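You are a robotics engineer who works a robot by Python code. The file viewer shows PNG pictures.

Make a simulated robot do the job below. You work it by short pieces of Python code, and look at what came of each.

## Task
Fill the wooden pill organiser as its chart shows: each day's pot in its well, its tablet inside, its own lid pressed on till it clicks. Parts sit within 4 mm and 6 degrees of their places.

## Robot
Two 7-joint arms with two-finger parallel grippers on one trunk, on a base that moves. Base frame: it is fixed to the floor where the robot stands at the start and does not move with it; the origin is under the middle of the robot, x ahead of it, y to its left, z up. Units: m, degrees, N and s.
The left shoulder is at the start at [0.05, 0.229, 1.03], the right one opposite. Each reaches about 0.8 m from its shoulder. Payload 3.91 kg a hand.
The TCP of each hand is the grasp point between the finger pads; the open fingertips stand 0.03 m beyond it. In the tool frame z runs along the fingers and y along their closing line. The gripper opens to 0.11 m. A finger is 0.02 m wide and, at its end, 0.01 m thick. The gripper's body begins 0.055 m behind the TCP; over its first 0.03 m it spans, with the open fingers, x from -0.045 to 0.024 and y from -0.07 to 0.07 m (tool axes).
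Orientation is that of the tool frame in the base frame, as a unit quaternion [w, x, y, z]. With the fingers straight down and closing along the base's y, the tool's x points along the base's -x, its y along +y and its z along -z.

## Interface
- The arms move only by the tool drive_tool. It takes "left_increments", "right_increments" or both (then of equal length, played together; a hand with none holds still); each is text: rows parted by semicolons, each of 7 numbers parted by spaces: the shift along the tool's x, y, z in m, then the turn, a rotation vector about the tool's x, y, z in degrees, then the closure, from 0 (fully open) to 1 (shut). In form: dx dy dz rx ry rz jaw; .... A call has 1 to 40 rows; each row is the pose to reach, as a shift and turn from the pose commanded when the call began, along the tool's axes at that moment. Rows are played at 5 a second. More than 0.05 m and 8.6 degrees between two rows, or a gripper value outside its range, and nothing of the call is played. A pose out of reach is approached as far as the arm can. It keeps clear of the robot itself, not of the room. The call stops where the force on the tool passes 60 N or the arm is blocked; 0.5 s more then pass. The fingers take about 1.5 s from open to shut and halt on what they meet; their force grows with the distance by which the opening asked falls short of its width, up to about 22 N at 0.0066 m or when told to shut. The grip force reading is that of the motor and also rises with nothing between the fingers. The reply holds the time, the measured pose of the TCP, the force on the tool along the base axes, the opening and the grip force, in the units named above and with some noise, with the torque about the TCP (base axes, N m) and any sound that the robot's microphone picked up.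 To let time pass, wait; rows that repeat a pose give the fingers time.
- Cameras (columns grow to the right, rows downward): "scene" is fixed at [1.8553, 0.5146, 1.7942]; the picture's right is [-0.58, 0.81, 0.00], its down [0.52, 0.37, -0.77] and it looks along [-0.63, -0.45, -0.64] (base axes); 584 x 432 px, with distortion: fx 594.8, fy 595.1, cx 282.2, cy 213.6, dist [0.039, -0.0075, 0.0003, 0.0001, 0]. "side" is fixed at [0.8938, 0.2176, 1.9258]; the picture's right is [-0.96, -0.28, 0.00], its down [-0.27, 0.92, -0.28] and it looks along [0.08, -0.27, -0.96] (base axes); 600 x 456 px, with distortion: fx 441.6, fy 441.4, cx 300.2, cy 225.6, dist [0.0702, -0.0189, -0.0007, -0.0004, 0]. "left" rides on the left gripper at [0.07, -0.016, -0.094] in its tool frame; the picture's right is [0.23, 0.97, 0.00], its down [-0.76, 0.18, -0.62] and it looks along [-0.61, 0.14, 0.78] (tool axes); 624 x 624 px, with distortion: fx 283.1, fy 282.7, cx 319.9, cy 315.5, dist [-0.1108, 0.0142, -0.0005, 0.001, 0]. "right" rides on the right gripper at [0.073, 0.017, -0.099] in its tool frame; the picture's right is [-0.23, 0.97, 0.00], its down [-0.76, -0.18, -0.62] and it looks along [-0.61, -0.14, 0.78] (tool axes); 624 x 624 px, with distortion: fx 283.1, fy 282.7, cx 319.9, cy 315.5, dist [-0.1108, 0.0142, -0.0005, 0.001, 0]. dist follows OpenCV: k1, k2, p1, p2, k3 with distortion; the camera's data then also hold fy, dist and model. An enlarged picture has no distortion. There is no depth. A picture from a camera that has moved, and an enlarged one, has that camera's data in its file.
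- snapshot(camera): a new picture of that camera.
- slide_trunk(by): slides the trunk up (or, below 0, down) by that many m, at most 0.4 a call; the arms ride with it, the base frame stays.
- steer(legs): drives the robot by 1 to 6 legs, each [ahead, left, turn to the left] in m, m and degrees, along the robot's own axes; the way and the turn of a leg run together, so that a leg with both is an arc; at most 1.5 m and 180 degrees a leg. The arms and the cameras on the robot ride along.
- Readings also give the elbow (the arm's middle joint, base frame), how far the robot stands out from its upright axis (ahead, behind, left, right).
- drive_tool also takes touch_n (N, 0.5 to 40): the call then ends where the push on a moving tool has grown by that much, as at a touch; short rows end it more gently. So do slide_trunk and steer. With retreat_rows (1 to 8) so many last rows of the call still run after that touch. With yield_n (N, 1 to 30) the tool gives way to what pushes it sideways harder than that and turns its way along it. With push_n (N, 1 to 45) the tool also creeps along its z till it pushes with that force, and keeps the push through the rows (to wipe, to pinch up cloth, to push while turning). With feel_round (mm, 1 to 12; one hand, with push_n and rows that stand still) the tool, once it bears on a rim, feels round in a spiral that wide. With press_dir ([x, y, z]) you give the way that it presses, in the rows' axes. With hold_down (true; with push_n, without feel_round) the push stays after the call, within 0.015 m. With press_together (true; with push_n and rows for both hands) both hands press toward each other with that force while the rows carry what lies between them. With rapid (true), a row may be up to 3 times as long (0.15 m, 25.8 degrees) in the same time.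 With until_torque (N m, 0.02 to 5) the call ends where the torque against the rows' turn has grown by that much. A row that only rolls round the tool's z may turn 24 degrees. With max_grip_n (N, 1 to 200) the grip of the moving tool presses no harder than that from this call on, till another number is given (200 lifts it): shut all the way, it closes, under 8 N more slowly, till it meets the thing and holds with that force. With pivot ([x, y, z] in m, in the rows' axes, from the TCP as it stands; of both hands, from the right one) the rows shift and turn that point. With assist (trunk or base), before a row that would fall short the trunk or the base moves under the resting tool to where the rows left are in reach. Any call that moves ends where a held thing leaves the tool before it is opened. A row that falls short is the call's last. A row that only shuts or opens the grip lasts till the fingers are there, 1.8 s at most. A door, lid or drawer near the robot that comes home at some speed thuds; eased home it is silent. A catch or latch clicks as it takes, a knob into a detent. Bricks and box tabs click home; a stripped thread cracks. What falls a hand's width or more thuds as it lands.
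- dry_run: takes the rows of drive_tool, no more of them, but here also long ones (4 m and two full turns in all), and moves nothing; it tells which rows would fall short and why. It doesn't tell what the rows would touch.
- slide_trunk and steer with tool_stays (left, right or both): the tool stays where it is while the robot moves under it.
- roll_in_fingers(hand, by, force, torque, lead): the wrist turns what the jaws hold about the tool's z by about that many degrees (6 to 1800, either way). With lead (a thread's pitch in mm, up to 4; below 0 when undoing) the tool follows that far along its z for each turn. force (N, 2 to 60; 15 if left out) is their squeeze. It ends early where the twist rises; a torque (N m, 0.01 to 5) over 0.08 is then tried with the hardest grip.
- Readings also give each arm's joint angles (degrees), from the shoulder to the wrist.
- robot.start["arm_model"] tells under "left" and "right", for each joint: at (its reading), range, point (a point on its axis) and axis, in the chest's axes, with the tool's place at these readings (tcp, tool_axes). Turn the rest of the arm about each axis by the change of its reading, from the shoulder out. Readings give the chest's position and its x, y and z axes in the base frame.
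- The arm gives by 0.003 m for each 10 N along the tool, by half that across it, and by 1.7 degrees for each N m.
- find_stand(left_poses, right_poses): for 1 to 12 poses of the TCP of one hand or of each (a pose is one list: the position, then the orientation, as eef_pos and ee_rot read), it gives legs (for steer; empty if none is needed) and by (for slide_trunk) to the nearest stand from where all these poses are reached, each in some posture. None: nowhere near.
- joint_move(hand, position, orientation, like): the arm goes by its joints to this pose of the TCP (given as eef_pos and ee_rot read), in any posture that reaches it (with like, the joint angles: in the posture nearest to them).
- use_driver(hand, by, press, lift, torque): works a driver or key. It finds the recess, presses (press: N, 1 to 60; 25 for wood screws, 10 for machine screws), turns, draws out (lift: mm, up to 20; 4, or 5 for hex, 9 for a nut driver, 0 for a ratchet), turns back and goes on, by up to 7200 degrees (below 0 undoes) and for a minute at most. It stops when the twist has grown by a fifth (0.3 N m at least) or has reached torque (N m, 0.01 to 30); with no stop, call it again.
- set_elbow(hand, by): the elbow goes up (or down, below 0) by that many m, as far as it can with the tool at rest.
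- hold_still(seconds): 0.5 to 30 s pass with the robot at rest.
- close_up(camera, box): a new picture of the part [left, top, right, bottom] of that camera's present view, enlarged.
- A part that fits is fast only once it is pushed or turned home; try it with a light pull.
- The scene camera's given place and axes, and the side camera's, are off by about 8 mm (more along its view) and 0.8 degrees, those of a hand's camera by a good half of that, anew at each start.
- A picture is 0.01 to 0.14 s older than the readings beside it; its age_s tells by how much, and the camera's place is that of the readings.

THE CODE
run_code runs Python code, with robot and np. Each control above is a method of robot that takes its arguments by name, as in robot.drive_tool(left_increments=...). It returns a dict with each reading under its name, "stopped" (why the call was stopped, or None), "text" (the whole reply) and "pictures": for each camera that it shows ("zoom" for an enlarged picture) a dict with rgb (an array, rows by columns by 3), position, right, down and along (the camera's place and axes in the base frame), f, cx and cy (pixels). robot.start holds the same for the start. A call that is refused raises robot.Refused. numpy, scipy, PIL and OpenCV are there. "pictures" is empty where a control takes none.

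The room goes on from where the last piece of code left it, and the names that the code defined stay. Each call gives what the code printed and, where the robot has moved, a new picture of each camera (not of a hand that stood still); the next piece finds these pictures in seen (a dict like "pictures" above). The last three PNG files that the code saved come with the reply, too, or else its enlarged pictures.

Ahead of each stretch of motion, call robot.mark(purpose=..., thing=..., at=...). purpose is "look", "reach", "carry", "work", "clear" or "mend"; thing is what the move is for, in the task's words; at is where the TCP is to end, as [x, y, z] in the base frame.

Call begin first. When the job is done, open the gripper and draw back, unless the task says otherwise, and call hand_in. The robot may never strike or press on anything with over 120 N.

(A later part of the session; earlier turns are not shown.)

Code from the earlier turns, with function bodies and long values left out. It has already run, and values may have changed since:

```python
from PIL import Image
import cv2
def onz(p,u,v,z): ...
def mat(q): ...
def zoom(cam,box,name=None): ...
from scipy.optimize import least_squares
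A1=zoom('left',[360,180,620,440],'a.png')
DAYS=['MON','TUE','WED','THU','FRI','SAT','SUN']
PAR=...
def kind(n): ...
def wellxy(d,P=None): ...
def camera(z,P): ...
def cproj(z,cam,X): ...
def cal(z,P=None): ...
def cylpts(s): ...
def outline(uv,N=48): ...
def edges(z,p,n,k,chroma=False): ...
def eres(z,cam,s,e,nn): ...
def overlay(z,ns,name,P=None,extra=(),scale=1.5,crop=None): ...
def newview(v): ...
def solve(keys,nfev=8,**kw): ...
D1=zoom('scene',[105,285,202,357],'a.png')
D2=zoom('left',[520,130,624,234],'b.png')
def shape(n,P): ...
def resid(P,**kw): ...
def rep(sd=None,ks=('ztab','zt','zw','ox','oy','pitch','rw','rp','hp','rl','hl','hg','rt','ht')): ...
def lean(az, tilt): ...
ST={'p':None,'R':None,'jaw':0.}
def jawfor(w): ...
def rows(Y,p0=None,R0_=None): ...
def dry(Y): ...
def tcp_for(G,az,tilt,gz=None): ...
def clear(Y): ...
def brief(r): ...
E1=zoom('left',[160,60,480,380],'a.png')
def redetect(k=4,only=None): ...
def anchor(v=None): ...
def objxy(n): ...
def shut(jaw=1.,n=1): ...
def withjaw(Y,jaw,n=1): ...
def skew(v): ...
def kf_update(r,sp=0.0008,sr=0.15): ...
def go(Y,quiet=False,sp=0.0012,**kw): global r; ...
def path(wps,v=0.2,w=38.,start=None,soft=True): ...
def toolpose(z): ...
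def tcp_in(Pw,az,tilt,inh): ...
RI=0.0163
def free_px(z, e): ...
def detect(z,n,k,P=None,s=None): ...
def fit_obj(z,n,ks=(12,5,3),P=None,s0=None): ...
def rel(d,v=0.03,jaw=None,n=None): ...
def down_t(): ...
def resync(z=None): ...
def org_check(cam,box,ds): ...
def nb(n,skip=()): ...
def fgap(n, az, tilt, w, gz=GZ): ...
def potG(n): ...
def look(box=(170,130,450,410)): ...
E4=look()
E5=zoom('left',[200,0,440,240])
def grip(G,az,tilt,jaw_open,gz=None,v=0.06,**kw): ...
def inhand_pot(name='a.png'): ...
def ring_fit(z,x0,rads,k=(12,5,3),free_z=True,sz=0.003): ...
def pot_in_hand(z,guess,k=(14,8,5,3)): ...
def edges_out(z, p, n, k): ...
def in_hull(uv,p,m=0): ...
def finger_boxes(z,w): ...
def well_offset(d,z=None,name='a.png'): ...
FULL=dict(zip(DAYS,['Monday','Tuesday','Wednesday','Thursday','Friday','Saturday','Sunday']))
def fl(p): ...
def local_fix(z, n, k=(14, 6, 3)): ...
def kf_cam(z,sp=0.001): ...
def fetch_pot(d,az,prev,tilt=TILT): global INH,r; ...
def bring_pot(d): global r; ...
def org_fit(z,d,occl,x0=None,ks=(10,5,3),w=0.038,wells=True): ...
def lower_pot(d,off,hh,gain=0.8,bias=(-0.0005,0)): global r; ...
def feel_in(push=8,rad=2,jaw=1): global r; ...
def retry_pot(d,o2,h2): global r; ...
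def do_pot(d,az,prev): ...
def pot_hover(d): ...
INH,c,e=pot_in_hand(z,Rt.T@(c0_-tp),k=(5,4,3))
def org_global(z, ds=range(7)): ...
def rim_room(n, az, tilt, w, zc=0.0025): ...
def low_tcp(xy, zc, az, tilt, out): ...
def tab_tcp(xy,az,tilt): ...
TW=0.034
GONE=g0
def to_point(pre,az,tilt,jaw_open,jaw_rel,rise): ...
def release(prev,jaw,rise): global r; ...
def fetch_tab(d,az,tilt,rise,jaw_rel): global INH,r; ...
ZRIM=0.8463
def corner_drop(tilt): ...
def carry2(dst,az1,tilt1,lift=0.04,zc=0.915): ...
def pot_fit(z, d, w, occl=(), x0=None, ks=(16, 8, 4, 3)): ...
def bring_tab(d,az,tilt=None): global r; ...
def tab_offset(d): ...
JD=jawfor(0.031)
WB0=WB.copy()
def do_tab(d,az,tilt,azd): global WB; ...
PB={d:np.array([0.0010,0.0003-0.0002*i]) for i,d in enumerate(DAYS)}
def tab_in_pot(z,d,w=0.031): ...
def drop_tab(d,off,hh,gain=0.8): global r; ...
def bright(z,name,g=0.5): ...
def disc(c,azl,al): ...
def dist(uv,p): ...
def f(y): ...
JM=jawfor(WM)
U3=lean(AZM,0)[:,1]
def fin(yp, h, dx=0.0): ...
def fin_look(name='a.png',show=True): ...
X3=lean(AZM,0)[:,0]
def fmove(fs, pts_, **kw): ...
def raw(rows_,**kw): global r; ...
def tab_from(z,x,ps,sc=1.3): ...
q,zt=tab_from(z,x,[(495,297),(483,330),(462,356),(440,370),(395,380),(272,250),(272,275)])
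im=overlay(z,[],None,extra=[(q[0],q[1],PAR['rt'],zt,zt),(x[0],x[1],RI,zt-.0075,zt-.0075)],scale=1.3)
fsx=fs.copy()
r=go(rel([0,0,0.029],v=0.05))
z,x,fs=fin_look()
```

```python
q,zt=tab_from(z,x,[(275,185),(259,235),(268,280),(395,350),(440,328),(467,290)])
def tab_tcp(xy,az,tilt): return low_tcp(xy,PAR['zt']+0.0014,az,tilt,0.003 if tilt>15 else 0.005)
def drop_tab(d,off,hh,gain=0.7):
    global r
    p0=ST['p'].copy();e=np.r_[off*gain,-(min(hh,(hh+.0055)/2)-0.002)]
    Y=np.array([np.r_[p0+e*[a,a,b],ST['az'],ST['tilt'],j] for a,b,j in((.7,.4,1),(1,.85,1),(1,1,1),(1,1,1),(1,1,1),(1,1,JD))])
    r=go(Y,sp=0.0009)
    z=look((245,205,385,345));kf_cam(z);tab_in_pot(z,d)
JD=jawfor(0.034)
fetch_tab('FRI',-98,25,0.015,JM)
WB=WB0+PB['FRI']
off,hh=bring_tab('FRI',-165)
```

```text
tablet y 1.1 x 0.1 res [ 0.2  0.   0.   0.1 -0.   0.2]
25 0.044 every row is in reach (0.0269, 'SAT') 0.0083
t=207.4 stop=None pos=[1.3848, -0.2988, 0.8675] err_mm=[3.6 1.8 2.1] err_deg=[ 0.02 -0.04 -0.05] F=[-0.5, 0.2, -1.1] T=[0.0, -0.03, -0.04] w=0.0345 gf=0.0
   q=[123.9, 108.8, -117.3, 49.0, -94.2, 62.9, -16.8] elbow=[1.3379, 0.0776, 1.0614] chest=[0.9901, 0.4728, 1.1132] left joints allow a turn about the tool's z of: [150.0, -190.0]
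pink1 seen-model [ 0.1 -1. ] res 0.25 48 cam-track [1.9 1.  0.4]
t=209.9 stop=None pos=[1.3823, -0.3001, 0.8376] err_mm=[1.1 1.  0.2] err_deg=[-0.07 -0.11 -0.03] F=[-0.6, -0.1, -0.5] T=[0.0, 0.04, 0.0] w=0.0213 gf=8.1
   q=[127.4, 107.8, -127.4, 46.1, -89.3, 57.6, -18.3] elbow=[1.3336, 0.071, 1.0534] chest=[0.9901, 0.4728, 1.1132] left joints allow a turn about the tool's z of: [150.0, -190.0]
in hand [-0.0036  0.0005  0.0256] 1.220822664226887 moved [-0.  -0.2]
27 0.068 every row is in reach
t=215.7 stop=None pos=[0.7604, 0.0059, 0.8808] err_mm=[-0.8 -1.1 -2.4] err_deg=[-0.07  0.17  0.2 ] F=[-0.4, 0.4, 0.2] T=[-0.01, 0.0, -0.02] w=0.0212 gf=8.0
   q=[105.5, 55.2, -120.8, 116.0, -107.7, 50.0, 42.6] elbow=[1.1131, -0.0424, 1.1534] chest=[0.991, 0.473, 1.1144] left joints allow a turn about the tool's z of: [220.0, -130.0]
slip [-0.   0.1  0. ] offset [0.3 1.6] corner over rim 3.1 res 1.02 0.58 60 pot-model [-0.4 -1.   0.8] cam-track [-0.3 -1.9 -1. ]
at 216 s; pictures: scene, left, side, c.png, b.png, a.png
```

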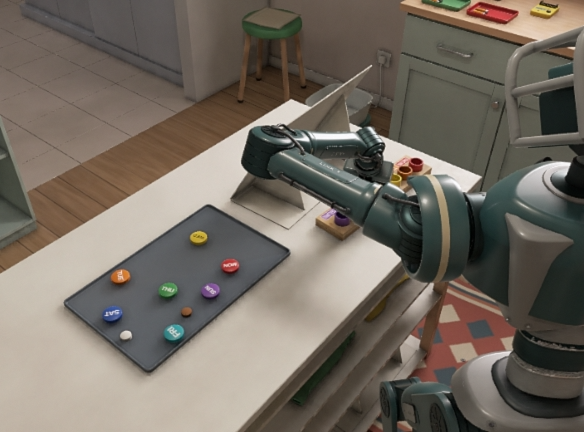

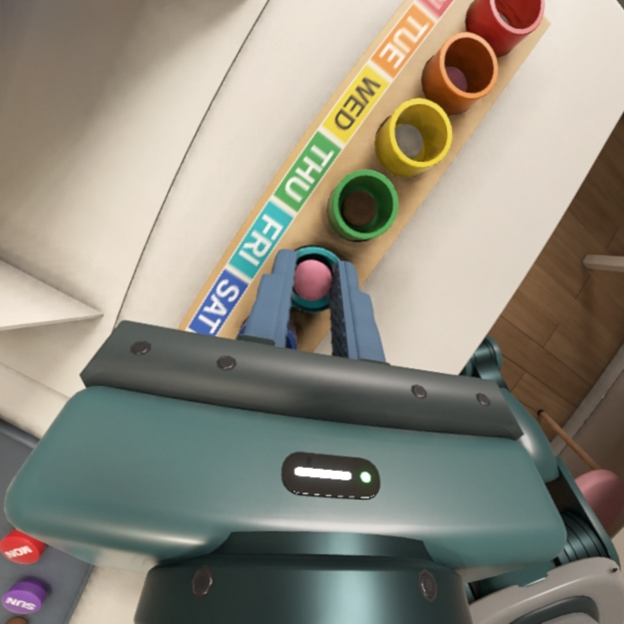

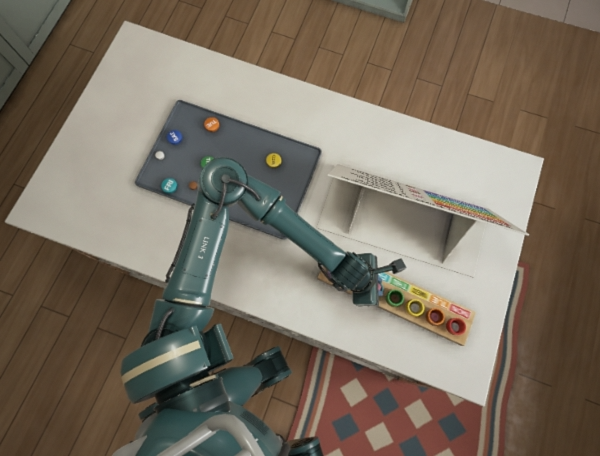

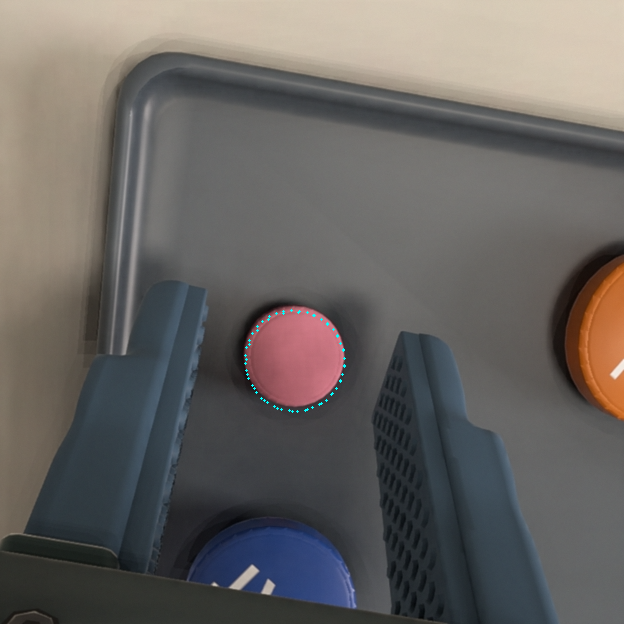

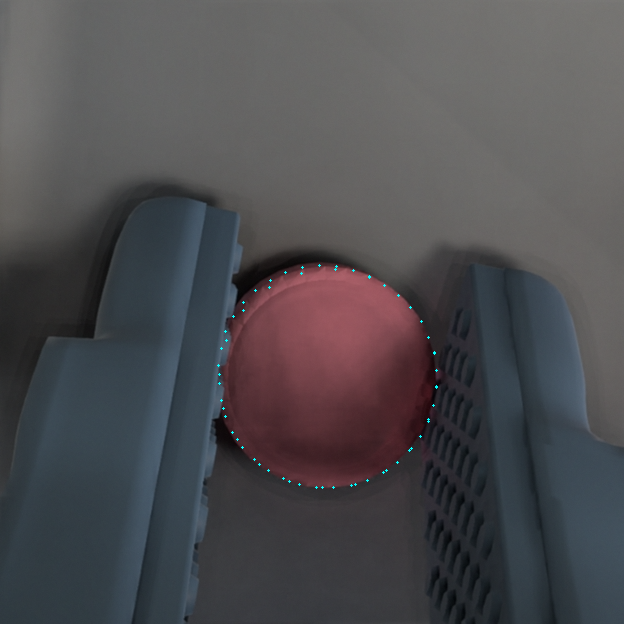

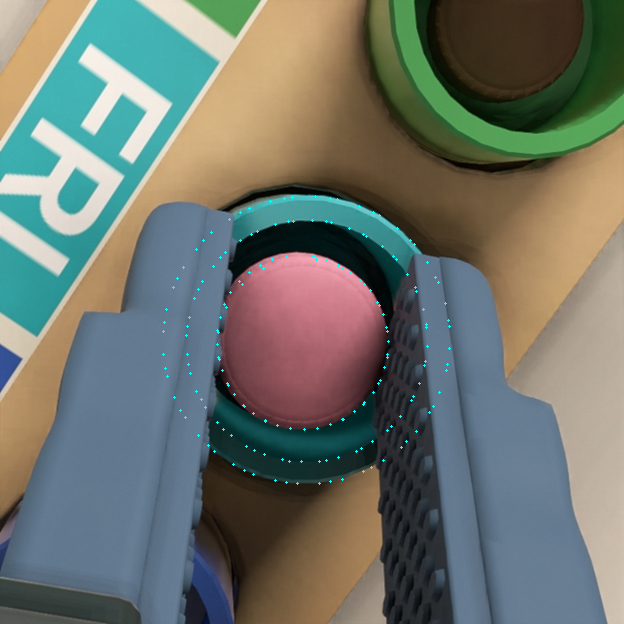

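```python
drop_tab('FRI',off,hh,gain=0.4)
```

```text
t=217.2 stop=None pos=[0.7624, 0.0077, 0.8805] err_mm=[ 1.4  0.8 -1. ] err_deg=[-0.07  0.17  0.2 ] F=[-0.4, 0.4, 0.5] T=[0.01, 0.0, 0.0] w=0.0341 gf=0.1
   q=[105.5, 55.4, -120.8, 116.2, -107.8, 50.1, 42.8] elbow=[1.1152, -0.0423, 1.1562] chest=[0.9911, 0.4731, 1.1144] left joints allow a turn about the tool's z of: [220.0, -130.0]
FRI tablet off centre mm [ 0.5 -1.3] pot-model [1.7 1.2 1.4]
at 217 s; pictures: scene, left, side, a.png
```

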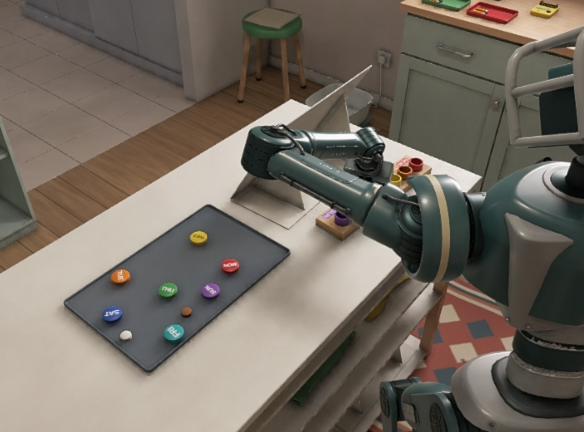

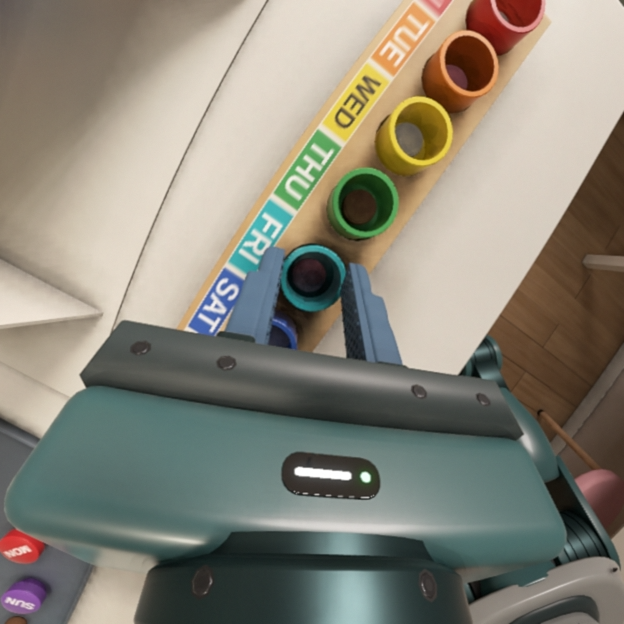

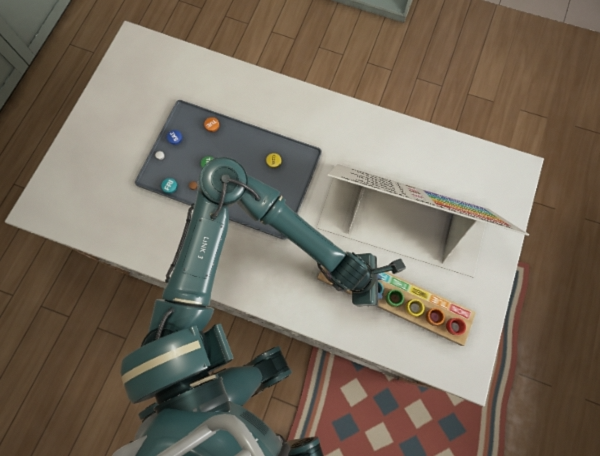

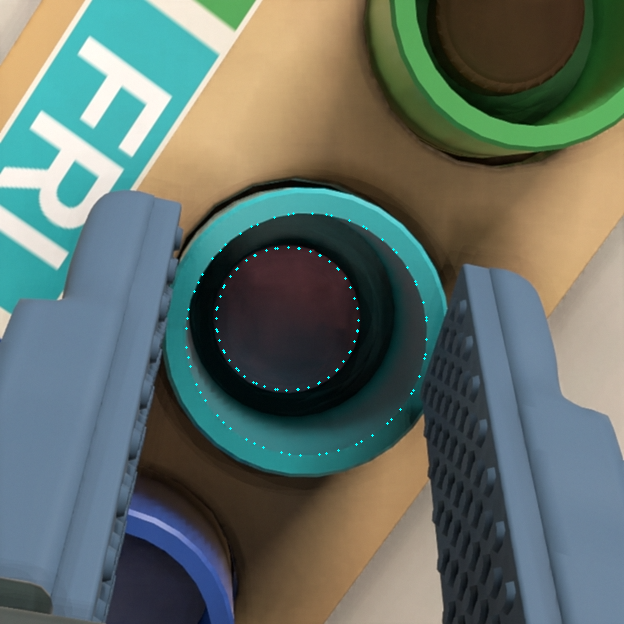

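```python
for az,tl in((-165,16),(-170,16),(-175,16)): print(az,tl,fgap('white3',az,tl,TW),rim_room('white3',az,tl,TW))
fetch_tab('SAT',-168,16,0.02,JD)
WB=WB0+PB['SAT']
off,hh=bring_tab('SAT',-168)
assert np.linalg.norm(off)<0.004 and 0.002<hh<0.010
drop_tab('SAT',off,hh,gain=0.55)
```

```text
-165 16 (0.0142, 'SAT') 0.0089
-170 16 (0.0137, 'SAT') 0.0111
-175 16 (0.0138, 'SAT') 0.0134
23 0.068 every row is in reach (0.0139, 'SAT') 0.0102
t=222.2 stop=None pos=[1.4056, -0.1884, 0.8659] err_mm=[ 1.  -0.7  0.3] err_deg=[ 0.05  0.07 -0.07] F=[0.0, -0.2, 0.6] T=[0.0, 0.02, 0.0] w=0.0341 gf=0.1
   q=[117.5, 115.2, -105.9, 48.4, -88.6, 90.3, -93.1] elbow=[1.36, 0.1059, 1.059] chest=[0.99, 0.4726, 1.1156] left joints allow a turn about the tool's z of: [80.0, -260.0]
white3 seen-model [-0.1 -1.3] res 0.45 46 cam-track [ 0.3 -0.7  1.1]
t=224.6 stop=None pos=[1.404, -0.1875, 0.8388] err_mm=[-0.5  0.9  1.2] err_deg=[ 0.14  0.08 -0.2 ] F=[-0.1, 0.5, -0.1] T=[0.01, 0.02, -0.01] w=0.021 gf=8.4
   q=[120.6, 115.1, -113.0, 46.4, -86.6, 86.4, -94.9] elbow=[1.3597, 0.1074, 1.0506] chest=[0.99, 0.4727, 1.1156] left joints allow a turn about the tool's z of: [70.0, -260.0]
in hand [-0.0049  0.0004  0.0244] 1.0906158050307653 moved [ 0.4 -0. ]
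25 0.061 every row is in reach
t=229.9 stop=None pos=[0.8063, -0.0035, 0.884] err_mm=[-1.1 -1.5  0.6] err_deg=[ 0.14  0.08 -0.2 ] F=[0.0, -0.7, 0.5] T=[-0.01, -0.02, -0.02] w=0.0212 gf=8.4
   q=[106.1, 60.5, -119.0, 116.2, -97.4, 58.9, 28.9] elbow=[1.1407, -0.0407, 1.1538] chest=[0.9913, 0.4732, 1.1164] left joints allow a turn about the tool's z of: [200.0, -140.0]
slip [0.1 0.  0. ] offset [1.3 1.8] corner over rim 5.6 res 0.96 0.3 54 pot-model [-1.2  1.2  0.1] cam-track [-2.2 -0.4  0.1]
t=231.4 stop=None pos=[0.8073, -0.0017, 0.8792] err_mm=[-0.4 -0.4 -0.8] err_deg=[ 0.14  0.08 -0.2 ] F=[-0.4, -0.4, 0.0] T=[0.01, 0.0, 0.01] w=0.034 gf=0.1
   q=[105.7, 60.7, -119.2, 116.6, -98.1, 58.6, 29.3] elbow=[1.1419, -0.0388, 1.152] chest=[0.9914, 0.4733, 1.1164] left joints allow a turn about the tool's z of: [200.0, -140.0]
SAT tablet off centre mm [0.2 0.2] pot-model [ 1.3 -1.1  0.5]
at 231 s; pictures: scene, left, side, c.png, b.png, a.png
```

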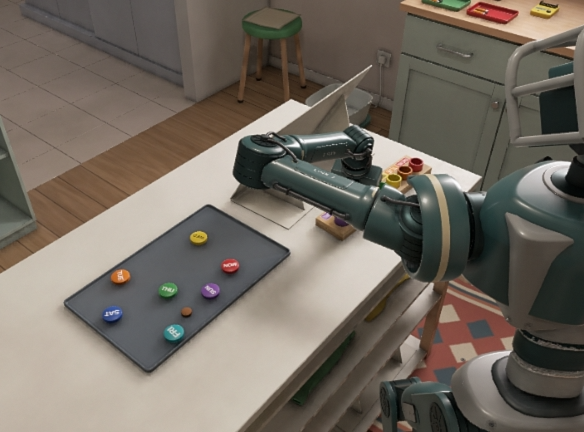

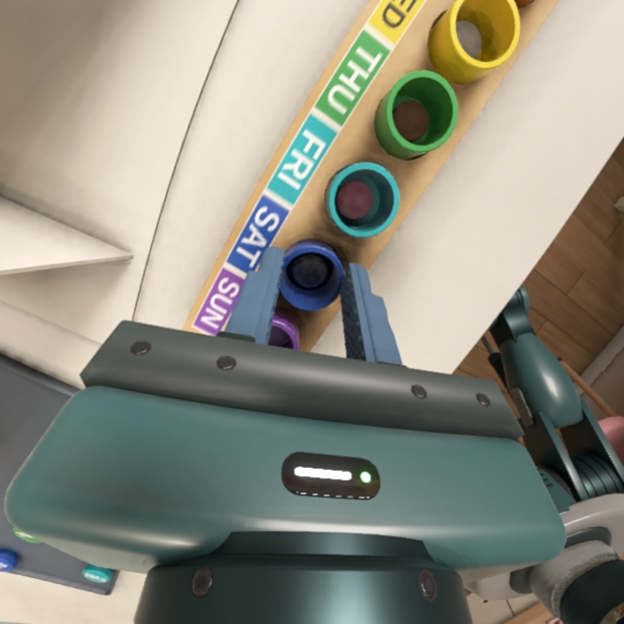

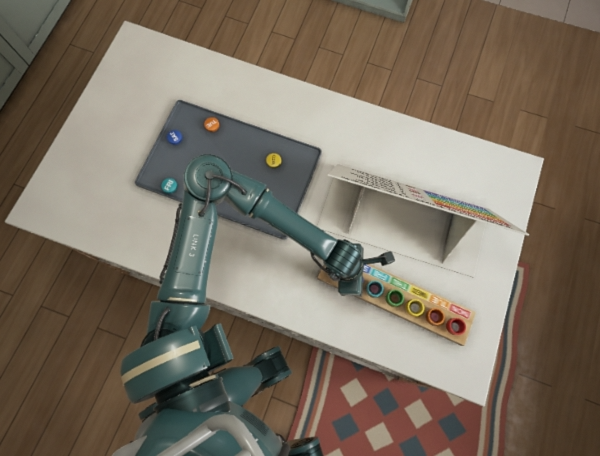

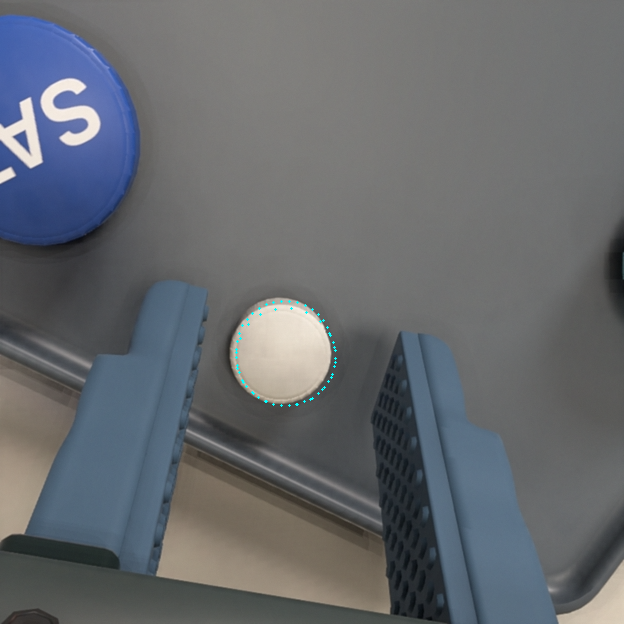

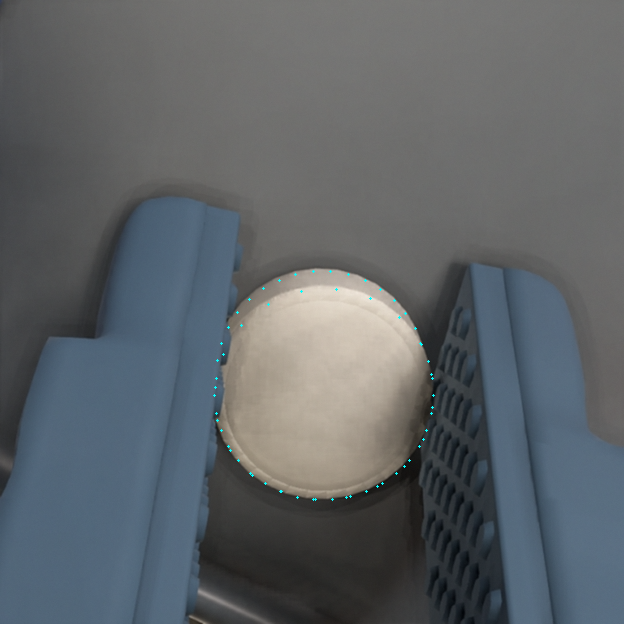

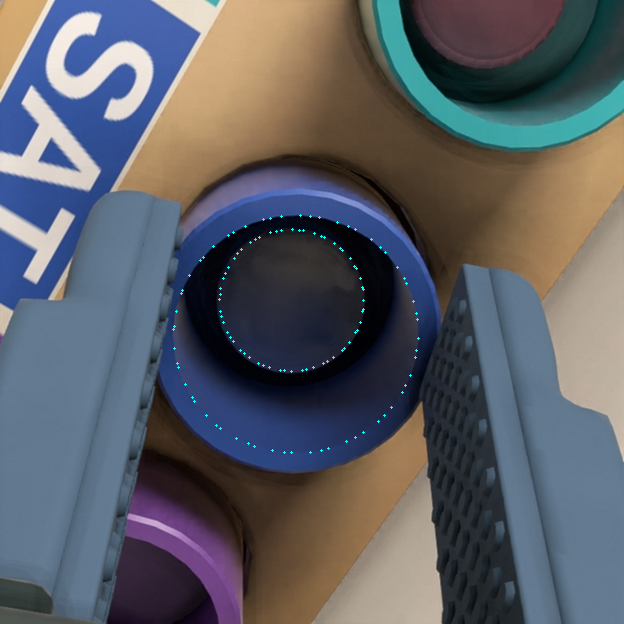

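```python
fetch_tab('SUN',-150,18,0.02,JD)
WB=WB0+PB['SUN']
off,hh=bring_tab('SUN',-165)
assert np.linalg.norm(off)<0.004 and 0.002<hh<0.010
drop_tab('SUN',off,hh,gain=0.55)
```

```text
19 0.061 every row is in reach (0.0253, 'THU') 0.1242
t=235.6 stop=None pos=[1.2887, -0.1293, 0.8672] err_mm=[0.8 0.4 1.6] err_deg=[-0.09  0.08 -0.06] F=[-0.8, 0.1, -0.3] T=[-0.02, -0.01, 0.02] w=0.034 gf=0.1
   q=[114.7, 133.3, -104.7, 94.9, -93.1, 82.6, -47.5] elbow=[1.3875, 0.1973, 1.0258] chest=[0.9904, 0.4714, 1.1127] left joints allow a turn about the tool's z of: [120.0, -220.0]
brown2 seen-model [ 0.8 -0.1] res 0.24 45 cam-track [1.8 0.8 0.2]
t=238.0 stop=None pos=[1.2888, -0.1288, 0.8376] err_mm=[ 0.4  0.9 -0. ] err_deg=[-0.02  0.    0.3 ] F=[0.6, 0.0, 0.2] T=[0.02, -0.01, -0.01] w=0.0212 gf=8.7
   q=[116.3, 134.1, -109.5, 94.0, -94.6, 79.0, -48.0] elbow=[1.3896, 0.1976, 1.0193] chest=[0.9904, 0.4715, 1.1124] left joints allow a turn about the tool's z of: [120.0, -220.0]
in hand [-0.0042  0.0004  0.0252] 1.1492223845339424 moved [-0.8  0.2]
20 0.061 every row is in reach
t=242.3 stop=None pos=[0.8598, -0.0073, 0.8829] err_mm=[-0.9  1.8 -0.5] err_deg=[-0.06 -0.15 -0.1 ] F=[1.0, -0.3, 0.0] T=[-0.04, -0.03, 0.0] w=0.021 gf=8.5
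   q=[112.3, 72.4, -125.4, 124.5, -101.5, 58.8, 29.0] elbow=[1.2045, -0.0236, 1.1449] chest=[0.9903, 0.4715, 1.1126] left joints allow a turn about the tool's z of: [200.0, -140.0]
slip [0.2 0.1 0. ] offset [ 0.2 -0.3] corner over rim 5.9 res 0.7 0.23 53 pot-model [ 0.4 -0.5 -0.1] cam-track [ 0.1 -0.4  0.4]
t=243.8 stop=None pos=[0.8602, -0.0095, 0.8793] err_mm=[-0.5 -0.4 -0.3] err_deg=[-0.08 -0.02 -0.09] F=[-0.1, 0.1, 2.8] T=[-0.01, -0.04, -0.02] w=0.0337 gf=0.0
   q=[107.9, 73.1, -121.3, 124.3, -102.6, 59.4, 28.7] elbow=[1.2065, -0.0269, 1.1364] chest=[0.9904, 0.4716, 1.1126] left joints allow a turn about the tool's z of: [200.0, -140.0]
SUN tablet off centre mm [-0.7  0.2] pot-model [2.3 0.1 0.5]
at 244 s; pictures: scene, left, side, c.png, b.png, a.png
```

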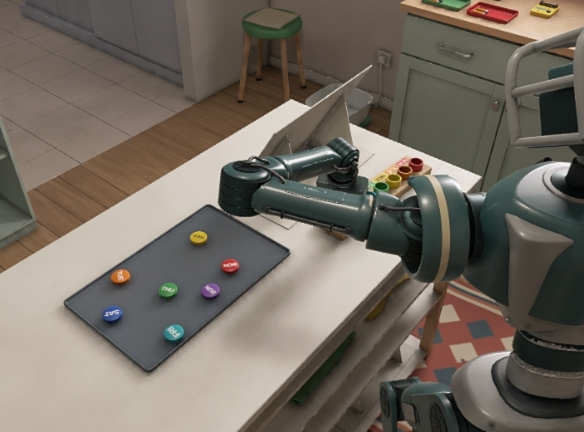

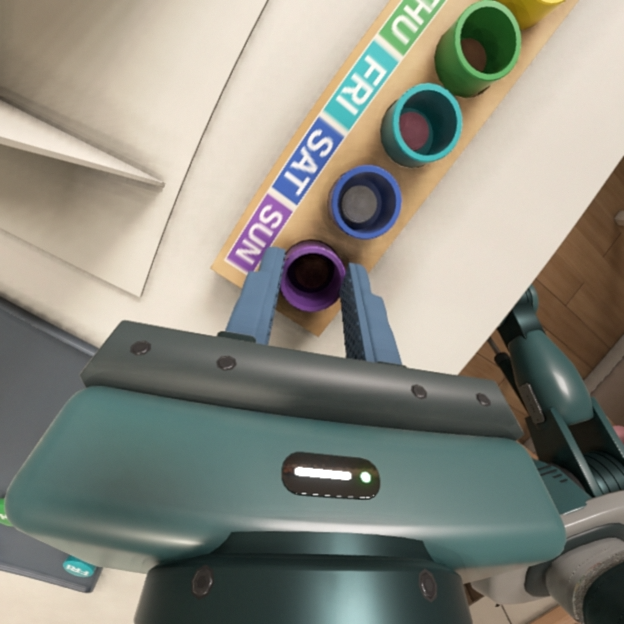

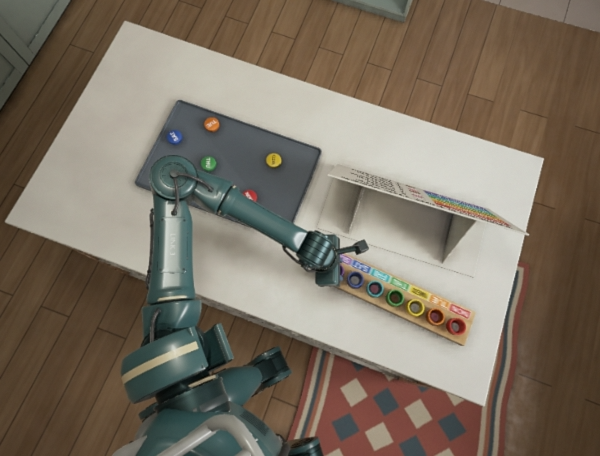

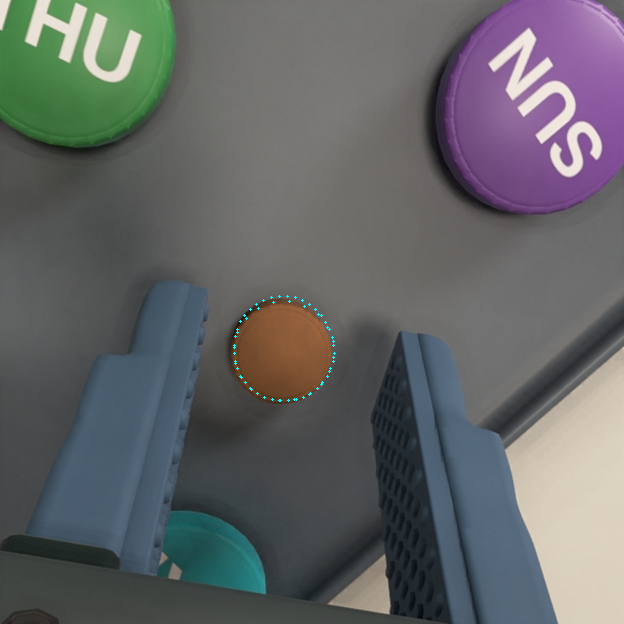

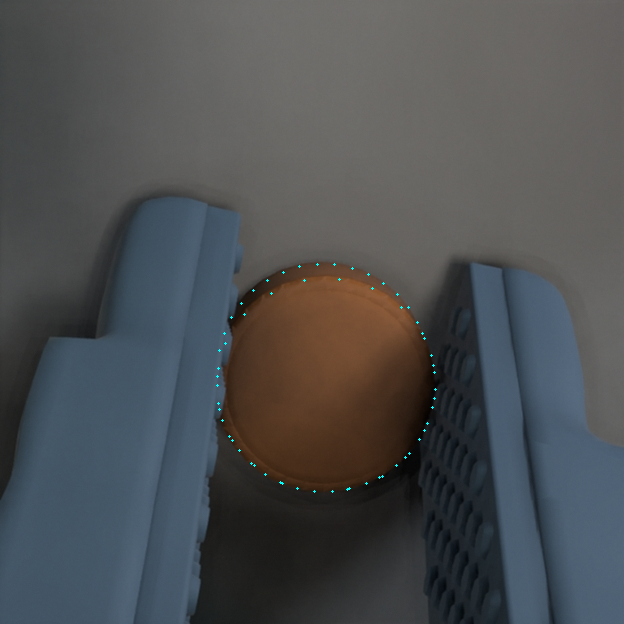

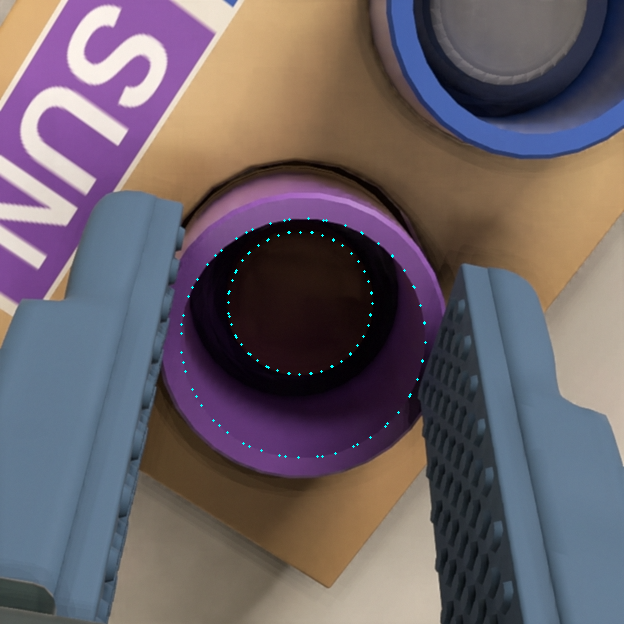

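```python
def ortho(z,c,zz,half=0.02,N=240):
    g=(np.arange(N)-(N-1)/2)*2*half/N;X,Yy=np.meshgrid(g,-g)
    uv=cproj(z,camera(z,PAR),np.c_[c[0]+X.ravel(),c[1]+Yy.ravel(),np.full(N*N,zz)]).reshape(N,N,2).astype(np.float32)
    return cv2.remap(z['rgb'],uv[...,0],uv[...,1],cv2.INTER_CUBIC),X,Yy
def text_dir(z,d,c,zz,guess):
    im,X,Yy=ortho(z,c,zz);f=im.astype(float);m=np.hypot(X,Yy)<0.0172
    v=-f[...,:2].sum(-1) if d=='WED' else f.min(-1)
    lo,hi=np.percentile(v[m],[40,97]);t=m&(v>(lo+hi)/2)
    x_,y_=X[t],Yy[t];best=None
    for a in np.arange(guess-25,guess+25,.25):
        n=-x_*np.sin(np.radians(a))+y_*np.cos(np.radians(a));p=np.percentile(n,[.7,99.3]);s=p[1]-p[0]
        if best is None or s<best[0]: best=(s,a)
    a=np.radians(best[1]);im=im.copy()
    for s in(-1,1):
        o=np.array([-np.sin(a),np.cos(a)])*(s*best[0]/2)*6000;dd=np.array([np.cos(a),np.sin(a)])*110
        cv2.line(im,(int(120+o[0]-dd[0]),int(120-o[1]+dd[1])),(int(120+o[0]+dd[0]),int(120-o[1]-dd[1])),(0,0,0),1)
    cv2.circle(im,(int(120+dd[0]),int(120-dd[1])),5,(255,0,255),-1)
    return best[1],im
guess={'MON':-43,'TUE':45,'WED':-74,'THU':106,'FRI':-112,'SAT':-39,'SUN':-101}
src={'MON':D2,'TUE':E5,'WED':E1,'THU':E4,'FRI':D1,'SAT':E5,'SUN':A1};TXT={};ims=[]
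for d in DAYS:
    c=fit_obj(src[d],d,(6,3))[0];TXT[d],im=text_dir(src[d],d,c,PAR['zt']+PAR['hl'],guess[d]);ims.append(im)
print(TXT)
Image.fromarray(np.vstack([np.hstack(ims[:4]),np.hstack(ims[4:]+[ims[0]*0])])).save('a.png')
Zt=zoom('side',[345,255,485,355]);bright(Zt,'b.png',.7)
```

```text
{'MON': np.float64(-43.0), 'TUE': np.float64(54.0), 'WED': np.float64(-78.0), 'THU': np.float64(108.25), 'FRI': np.float64(-98.0), 'SAT': np.float64(-40.75), 'SUN': np.float64(-97.75)}
at 244 s; pictures: a.png, b.png
```

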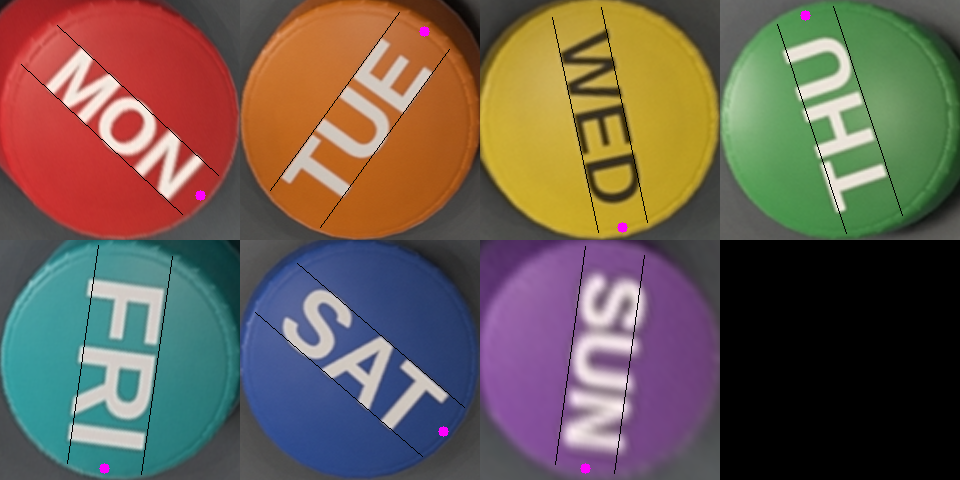

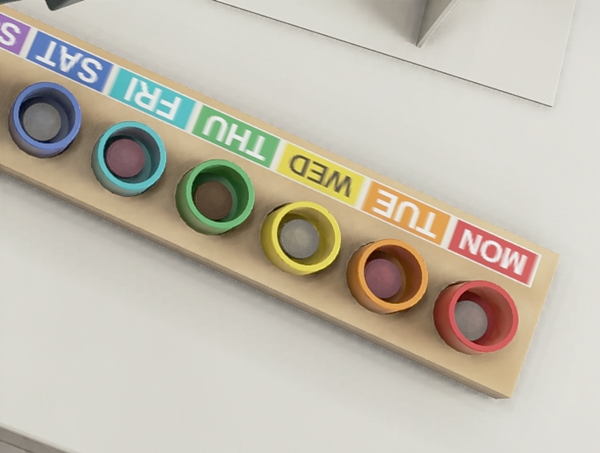

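```python
def pots_in_wells(z,ds):
    t,a=org_global(z,range(6));an=PAR['oa']+np.radians(a);u=np.array([np.cos(an),np.sin(an)]);out={}
    for d in ds:
        wc=wellxy('THU')+t/1000+u*PAR['pitch']*(DAYS.index(d)-3)
        c,e=ring_fit(z,np.r_[wc,PAR['zw']-0.0112+PAR['hp']],[(RI,0),(PAR['rp'],-.0005)],k=(3,3,2),free_z=False)
        out[d]=c[:2]-wc;print(d,np.round(out[d]*1000,2),round(e,2),end='; ')
    print('org',t,a);return out
PW=pots_in_wells(Zt,DAYS[:6])
overlay(Zt,[],'a.png',extra=[(*(wellxy(d)+PW[d]),RI,0.8452,0.8452) for d in DAYS[:6]])
def lid_tcp(xy,az,tilt):
    Rt=lean(az,tilt);L=np.array([np.cos(np.radians(az)),np.sin(np.radians(az)),0]);s=1 if tilt>=0 else -1
    out=np.interp(abs(tilt),[0,8,16,22],[0.010,0.008,0.0055,0.0045])
    return np.r_[xy,PAR['zt']+PAR['hg']+0.0022]-s*L*out-Rt@[-0.01*s,0,0.03]
LW=0.052;JL=jawfor(LW)
PLACE={'MON':(-172,14),'TUE':(-172,20),'WED':(-168,0),'THU':(-203,6),'FRI':(-172,0),'SAT':(-188,-10),'SUN':(-168,0)}
OA=np.degrees(PAR['oa'])
def lid_in_hand(z,guess,ks=(14,6,3)):
    tp,Rt=toolpose(z);c=tp+Rt@guess;cam=camera(z,PAR);x=c.copy();hulls=finger_boxes(z,0.039)
    S_=lambda y:(y[0],y[1],PAR['rl'],y[2]-(PAR['hl']-PAR['hg'])+.0003,y[2]-.0007)
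    for i,k in enumerate(ks):
        p,nn=outline(cproj(z,cam,cylpts(S_(x))),100);m=free_px(z,p)
        for h in hulls: m&=~in_hull(h,p,2)
        e,n2=edges(z,p[m],nn[m],k,chroma=True)
        o=least_squares(lambda y:np.r_[eres(z,cam,S_(y),e,n2),(y[2]-c[2])/.00015],x,loss='cauchy',f_scale=max(1,k/4),x_scale=1e-3,diff_step=1e-5);x=o.x
    return Rt.T@(x-tp),x,float(np.median(np.abs(o.fun))),S_(x)
def fetch_lid(d,rise,jaw_rel):
    global r,INH,AZP
    azp,tilt=PLACE[d];az=azp-(OA-TXT[d])
    T=lid_tcp(objxy(d),az,tilt);pre=T+[0,0,0.028]
    Y=to_point(pre,az,tilt,JL,jaw_rel,rise);t=dry(np.vstack([Y,np.r_[T,az,tilt,JL]]));print(len(Y),round(clear(Y),3),t,fgap(d,az,tilt,LW));assert t=='every row is in reach'
    robot.mark(purpose='reach',thing=FULL[d]+"'s lid",at=fl(T))
    r=go(Y);assert not r['stopped']
    z=look((220,160,420,360));kf_cam(z);w,e,n_=local_fix(z,d);overlay(z,[d],'c.png',scale=1);assert np.linalg.norm(w-objxy(d))<0.004 and e<1.2
    T=lid_tcp(0.7*w+0.3*objxy(d),az,tilt)
    Y=withjaw(path([(T,az,tilt,JL)],v=0.05),1.)
    r=go(Y,sp=0.0009,max_grip_n=200);assert 0.036<r['left_grip_width']<0.041
    z=look((240,205,385,350));kf_cam(z);tp,Rt=toolpose(z)
    ztop=PAR['zt']+PAR['hl']+0.0005+(tp[2]-ST['p'][2])*0.7
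    g=lean(az,tilt).T@(np.r_[0.7*w+0.3*objxy(d),0]-np.r_[T[:2],0]);c=tp+Rt@g;c[2]=ztop
    INH,c,e,s=lid_in_hand(z,Rt.T@(c-tp));a,_=text_dir(z,d,c[:2],c[2],TXT[d])
    AZP=az+(OA-a);print('in hand',INH,round(e,2),'text',a,'place az',AZP)
    overlay(z,[],'b.png',extra=[s],scale=1);GONE.add(d)
fetch_lid('MON',0.02,JD)
```

```text
MON [-1.    0.92] 0.26; TUE [0.05 0.42] 0.28; WED [-0.69  1.31] 0.27; THU [-0.78 -0.5 ] 0.34; FRI [0.4  0.26] 0.26; SAT [ 0.4  -0.36] 0.34; org [0.06 0.  ] -0.11
14 0.065 every row is in reach (0.038, 'SUN')
t=247.0 stop=None pos=[1.1332, -0.1409, 0.8685] err_mm=[-0.6  0.6 -2.5] err_deg=[-0.35  0.01  0.31] F=[0.1, -0.3, 0.7] T=[0.01, -0.01, -0.01] w=0.0523 gf=0.0
   q=[111.0, 108.9, -114.3, 96.4, -83.6, 83.4, -78.5] elbow=[1.3484, 0.0836, 1.0752] chest=[0.9898, 0.4718, 1.1123] left joints allow a turn about the tool's z of: [90.0, -250.0]
MON seen-model [ 0.2 -0.7] res 0.44 48 cam-track [-0.  -0.5 -1.2]
t=248.9 stop=None pos=[1.1348, -0.1415, 0.8415] err_mm=[ 0.9  0.5 -1.5] err_deg=[0.01 0.17 0.02] F=[0.2, 0.3, 1.8] T=[0.08, 0.05, -0.06] w=0.0381 gf=22.3
   q=[114.6, 108.5, -122.6, 94.4, -84.2, 78.8, -80.6] elbow=[1.3467, 0.0816, 1.0717] chest=[0.9899, 0.4735, 1.1174] left joints allow a turn about the tool's z of: [90.0, -250.0]
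in hand [-0.0005  0.0001  0.0222] 0.24 text -43.25 place az -171.75
at 249 s; pictures: scene, left, side, a.png, c.png, b.png
```

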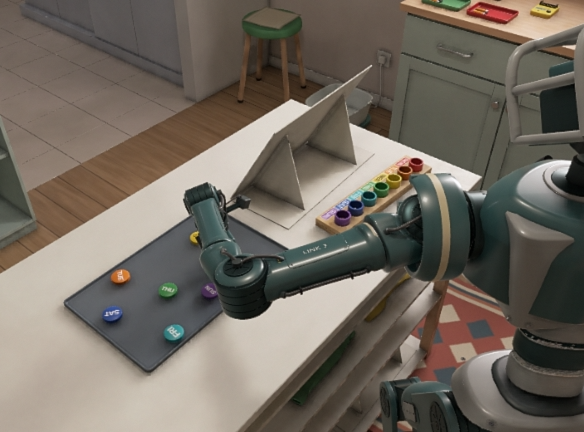

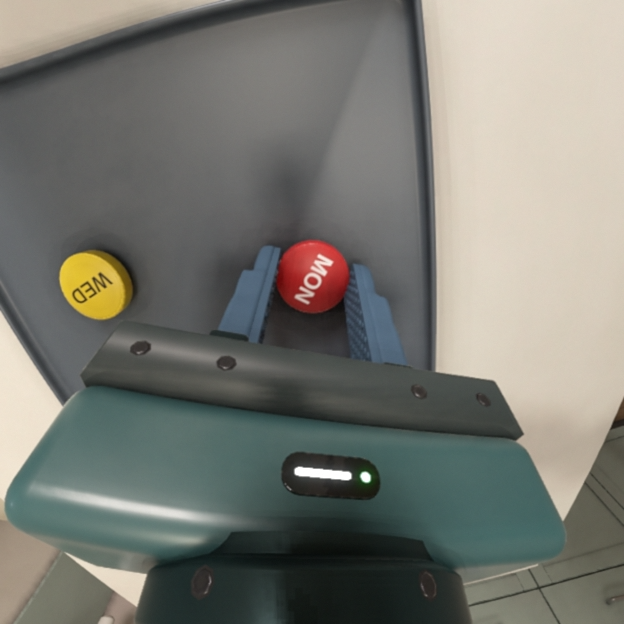

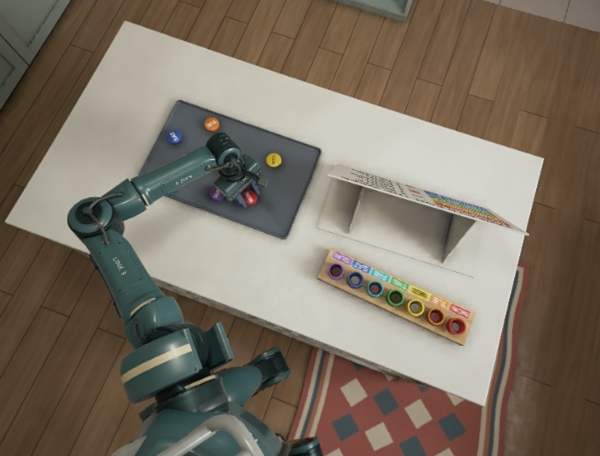

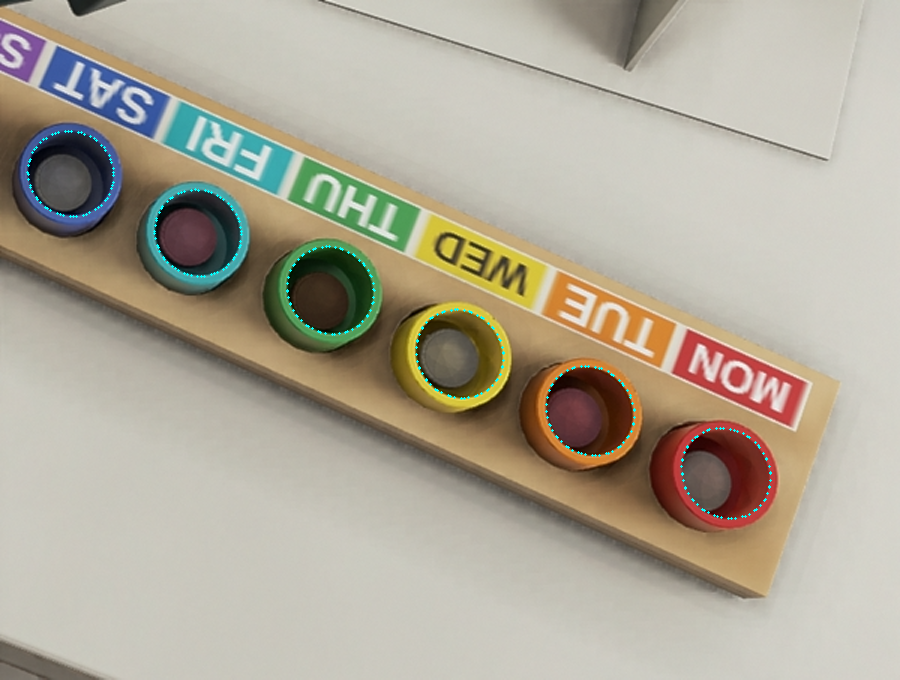

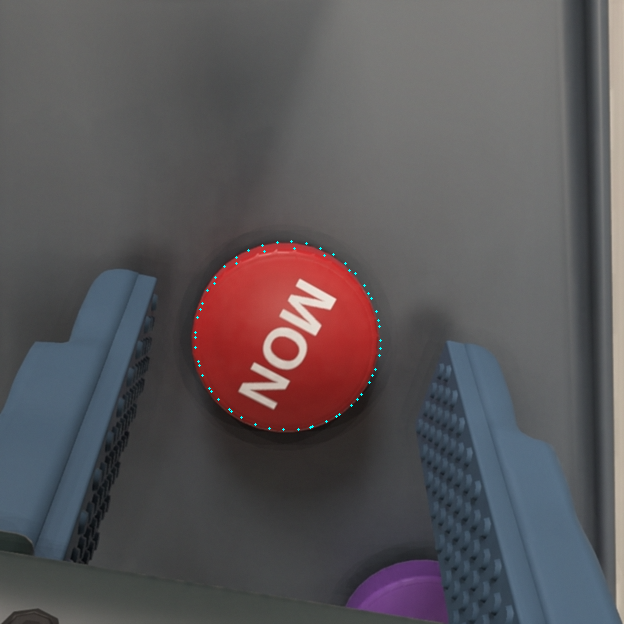

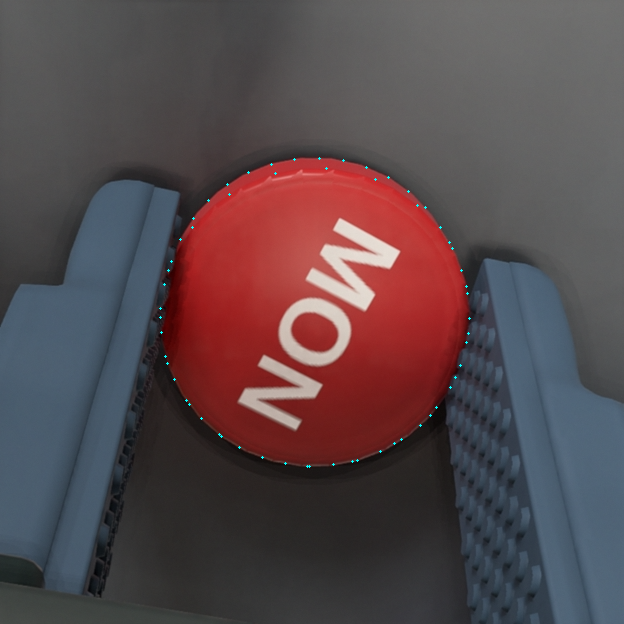

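```python
Zu=zoom('side',[310,235,410,311]);bright(Zu,'c.png',.7)
t_,a_=org_global(Zu,range(4,7));an=PAR['oa']+np.radians(-0.11);u_=np.array([np.cos(an),np.sin(an)])
t2=org_global(Zt,range(6))[0];wc=wellxy('THU')+t2/1000+u_*PAR['pitch']*3
c,e=ring_fit(Zu,np.r_[wc,0.8452],[(RI,0),(PAR['rp'],-.0005)],k=(5,3,2),free_z=False);PW['SUN']=c[:2]-wc;print(PW['SUN']*1000,e)
WBd={d:np.array([0.0010,0.0014-0.00025*i]) for i,d in enumerate(DAYS)}
LTOP=ZRIM+PAR['hl']-PAR['hg']
def lid_offset(d,name='a.png',direct=True):
    global WB
    WB=WBd[d];i=DAYS.index(d)
    z=look((205,155,425,375));kf_cam(z);tp,Rt=toolpose(z)
    inh,c,e,s=lid_in_hand(z,INH,(5,3))
    occ=[s]+[(*(wellxy(q)+WB+PW[q]),PAR['rp']+.0005,PAR['zw'],LTOP if j<i else ZRIM) for j,q in enumerate(DAYS) if abs(j-i)<=2]
    x,e2,cnt,E=org_fit(z,d,occ,wells=False,x0=np.r_[wellxy(d)+WB,PAR['zw']+.0008])
    pot=np.r_[x[:2]+PW[d],x[2]-0.0112+PAR['hp']]
    off=pot[:2]-c[:2];hh=c[2]-PAR['hl']-pot[2]
    # the rim's near arc, seen directly
    cam=camera(z,PAR);y=pot.copy();n_=0
    try:
        for k in (6,3):
            p,nn=outline(cproj(z,cam,cylpts((y[0],y[1],PAR['rp'],y[2]-.0005,y[2]-.0005))),120);m=free_px(z,p)
            for h in [cproj(z,cam,cylpts(s))]+finger_boxes(z,.039): m&=~in_hull(h,p,3)
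            e_,n2=edges(z,p[m],nn[m],k);n_=len(e_)
            y[:2]=least_squares(lambda q:np.r_[eres(z,cam,(q[0],q[1],PAR['rp'],y[2]-.0005,y[2]-.0005),e_,n2),(q-pot[:2])/.0005],y[:2],loss='cauchy',x_scale=1e-3,diff_step=1e-5).x
    except Exception as ex: pass
    print('slip',np.round((inh-INH)*1000,1),'offset(labels)',np.round(off*1000,2),'offset(rim)',np.round((y[:2]-c[:2])*1000,2),n_,'plug over rim',round(hh*1000,1),'res',round(e,2),round(e2,2),cnt,'well-model',np.round((x-np.r_[wellxy(d)+WB,PAR['zw']])*1000,1),'cam-track',np.round((tp-ST['p'])*1000,1))
    overlay(z,[],name,extra=[s,(pot[0],pot[1],PAR['rp'],pot[2],pot[2]),(x[0],x[1],PAR['rw'],x[2],x[2])],scale=1.5)
    return off,y[:2]-c[:2],hh,z
def bring_lid(d):
    global r
    tilt=ST['tilt'];T=tcp_in(np.r_[wellxy(d)+WBd[d]+PW[d],ZRIM+PAR['hl']+0.005],AZP,tilt,INH)
    Y=carry2(T,AZP,tilt,zc=0.92);t=dry(Y);print(len(Y),round(clear(Y),3),t);assert t=='every row is in reach'
    robot.mark(purpose='carry',thing=FULL[d]+"'s lid",at=fl(T-[0,0,0.007]))
    r=go(Y);assert not r['stopped'] and 0.036<r['left_grip_width']<0.041
    return lid_offset(d)
off,off2,hh,z=bring_lid('MON')
Hs=zoom('scene',[365,120,462,192],'b.png')
```

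```text
[0.9181 0.6664] 0.33974101771164555
25 0.057 every row is in reach
t=254.3 stop=None pos=[0.5498, 0.0367, 0.8857] err_mm=[-0.8 -1.6 -0.3] err_deg=[ 0.12 -0.28  0.06] F=[0.8, 0.5, 0.8] T=[0.02, -0.04, 0.01] w=0.0383 gf=22.3
   q=[94.3, 11.0, -108.6, 58.3, -80.3, 64.0, 14.6] elbow=[0.8895, 0.0348, 1.1304] chest=[0.9901, 0.4719, 1.1145] left joints allow a turn about the tool's z of: [180.0, -160.0]
slip [-0.  -0.1  0.2] offset(labels) [0.97 1.27] offset(rim) [0.97 1.27] 0 plug over rim 5.3 res 0.4 0.35 {'lab': 49} well-model [-0.7 -0.3 -0.4] cam-track [-1.3 -0.9 -0.6]
at 254 s; pictures: scene, left, side, c.png, a.png, b.png
```

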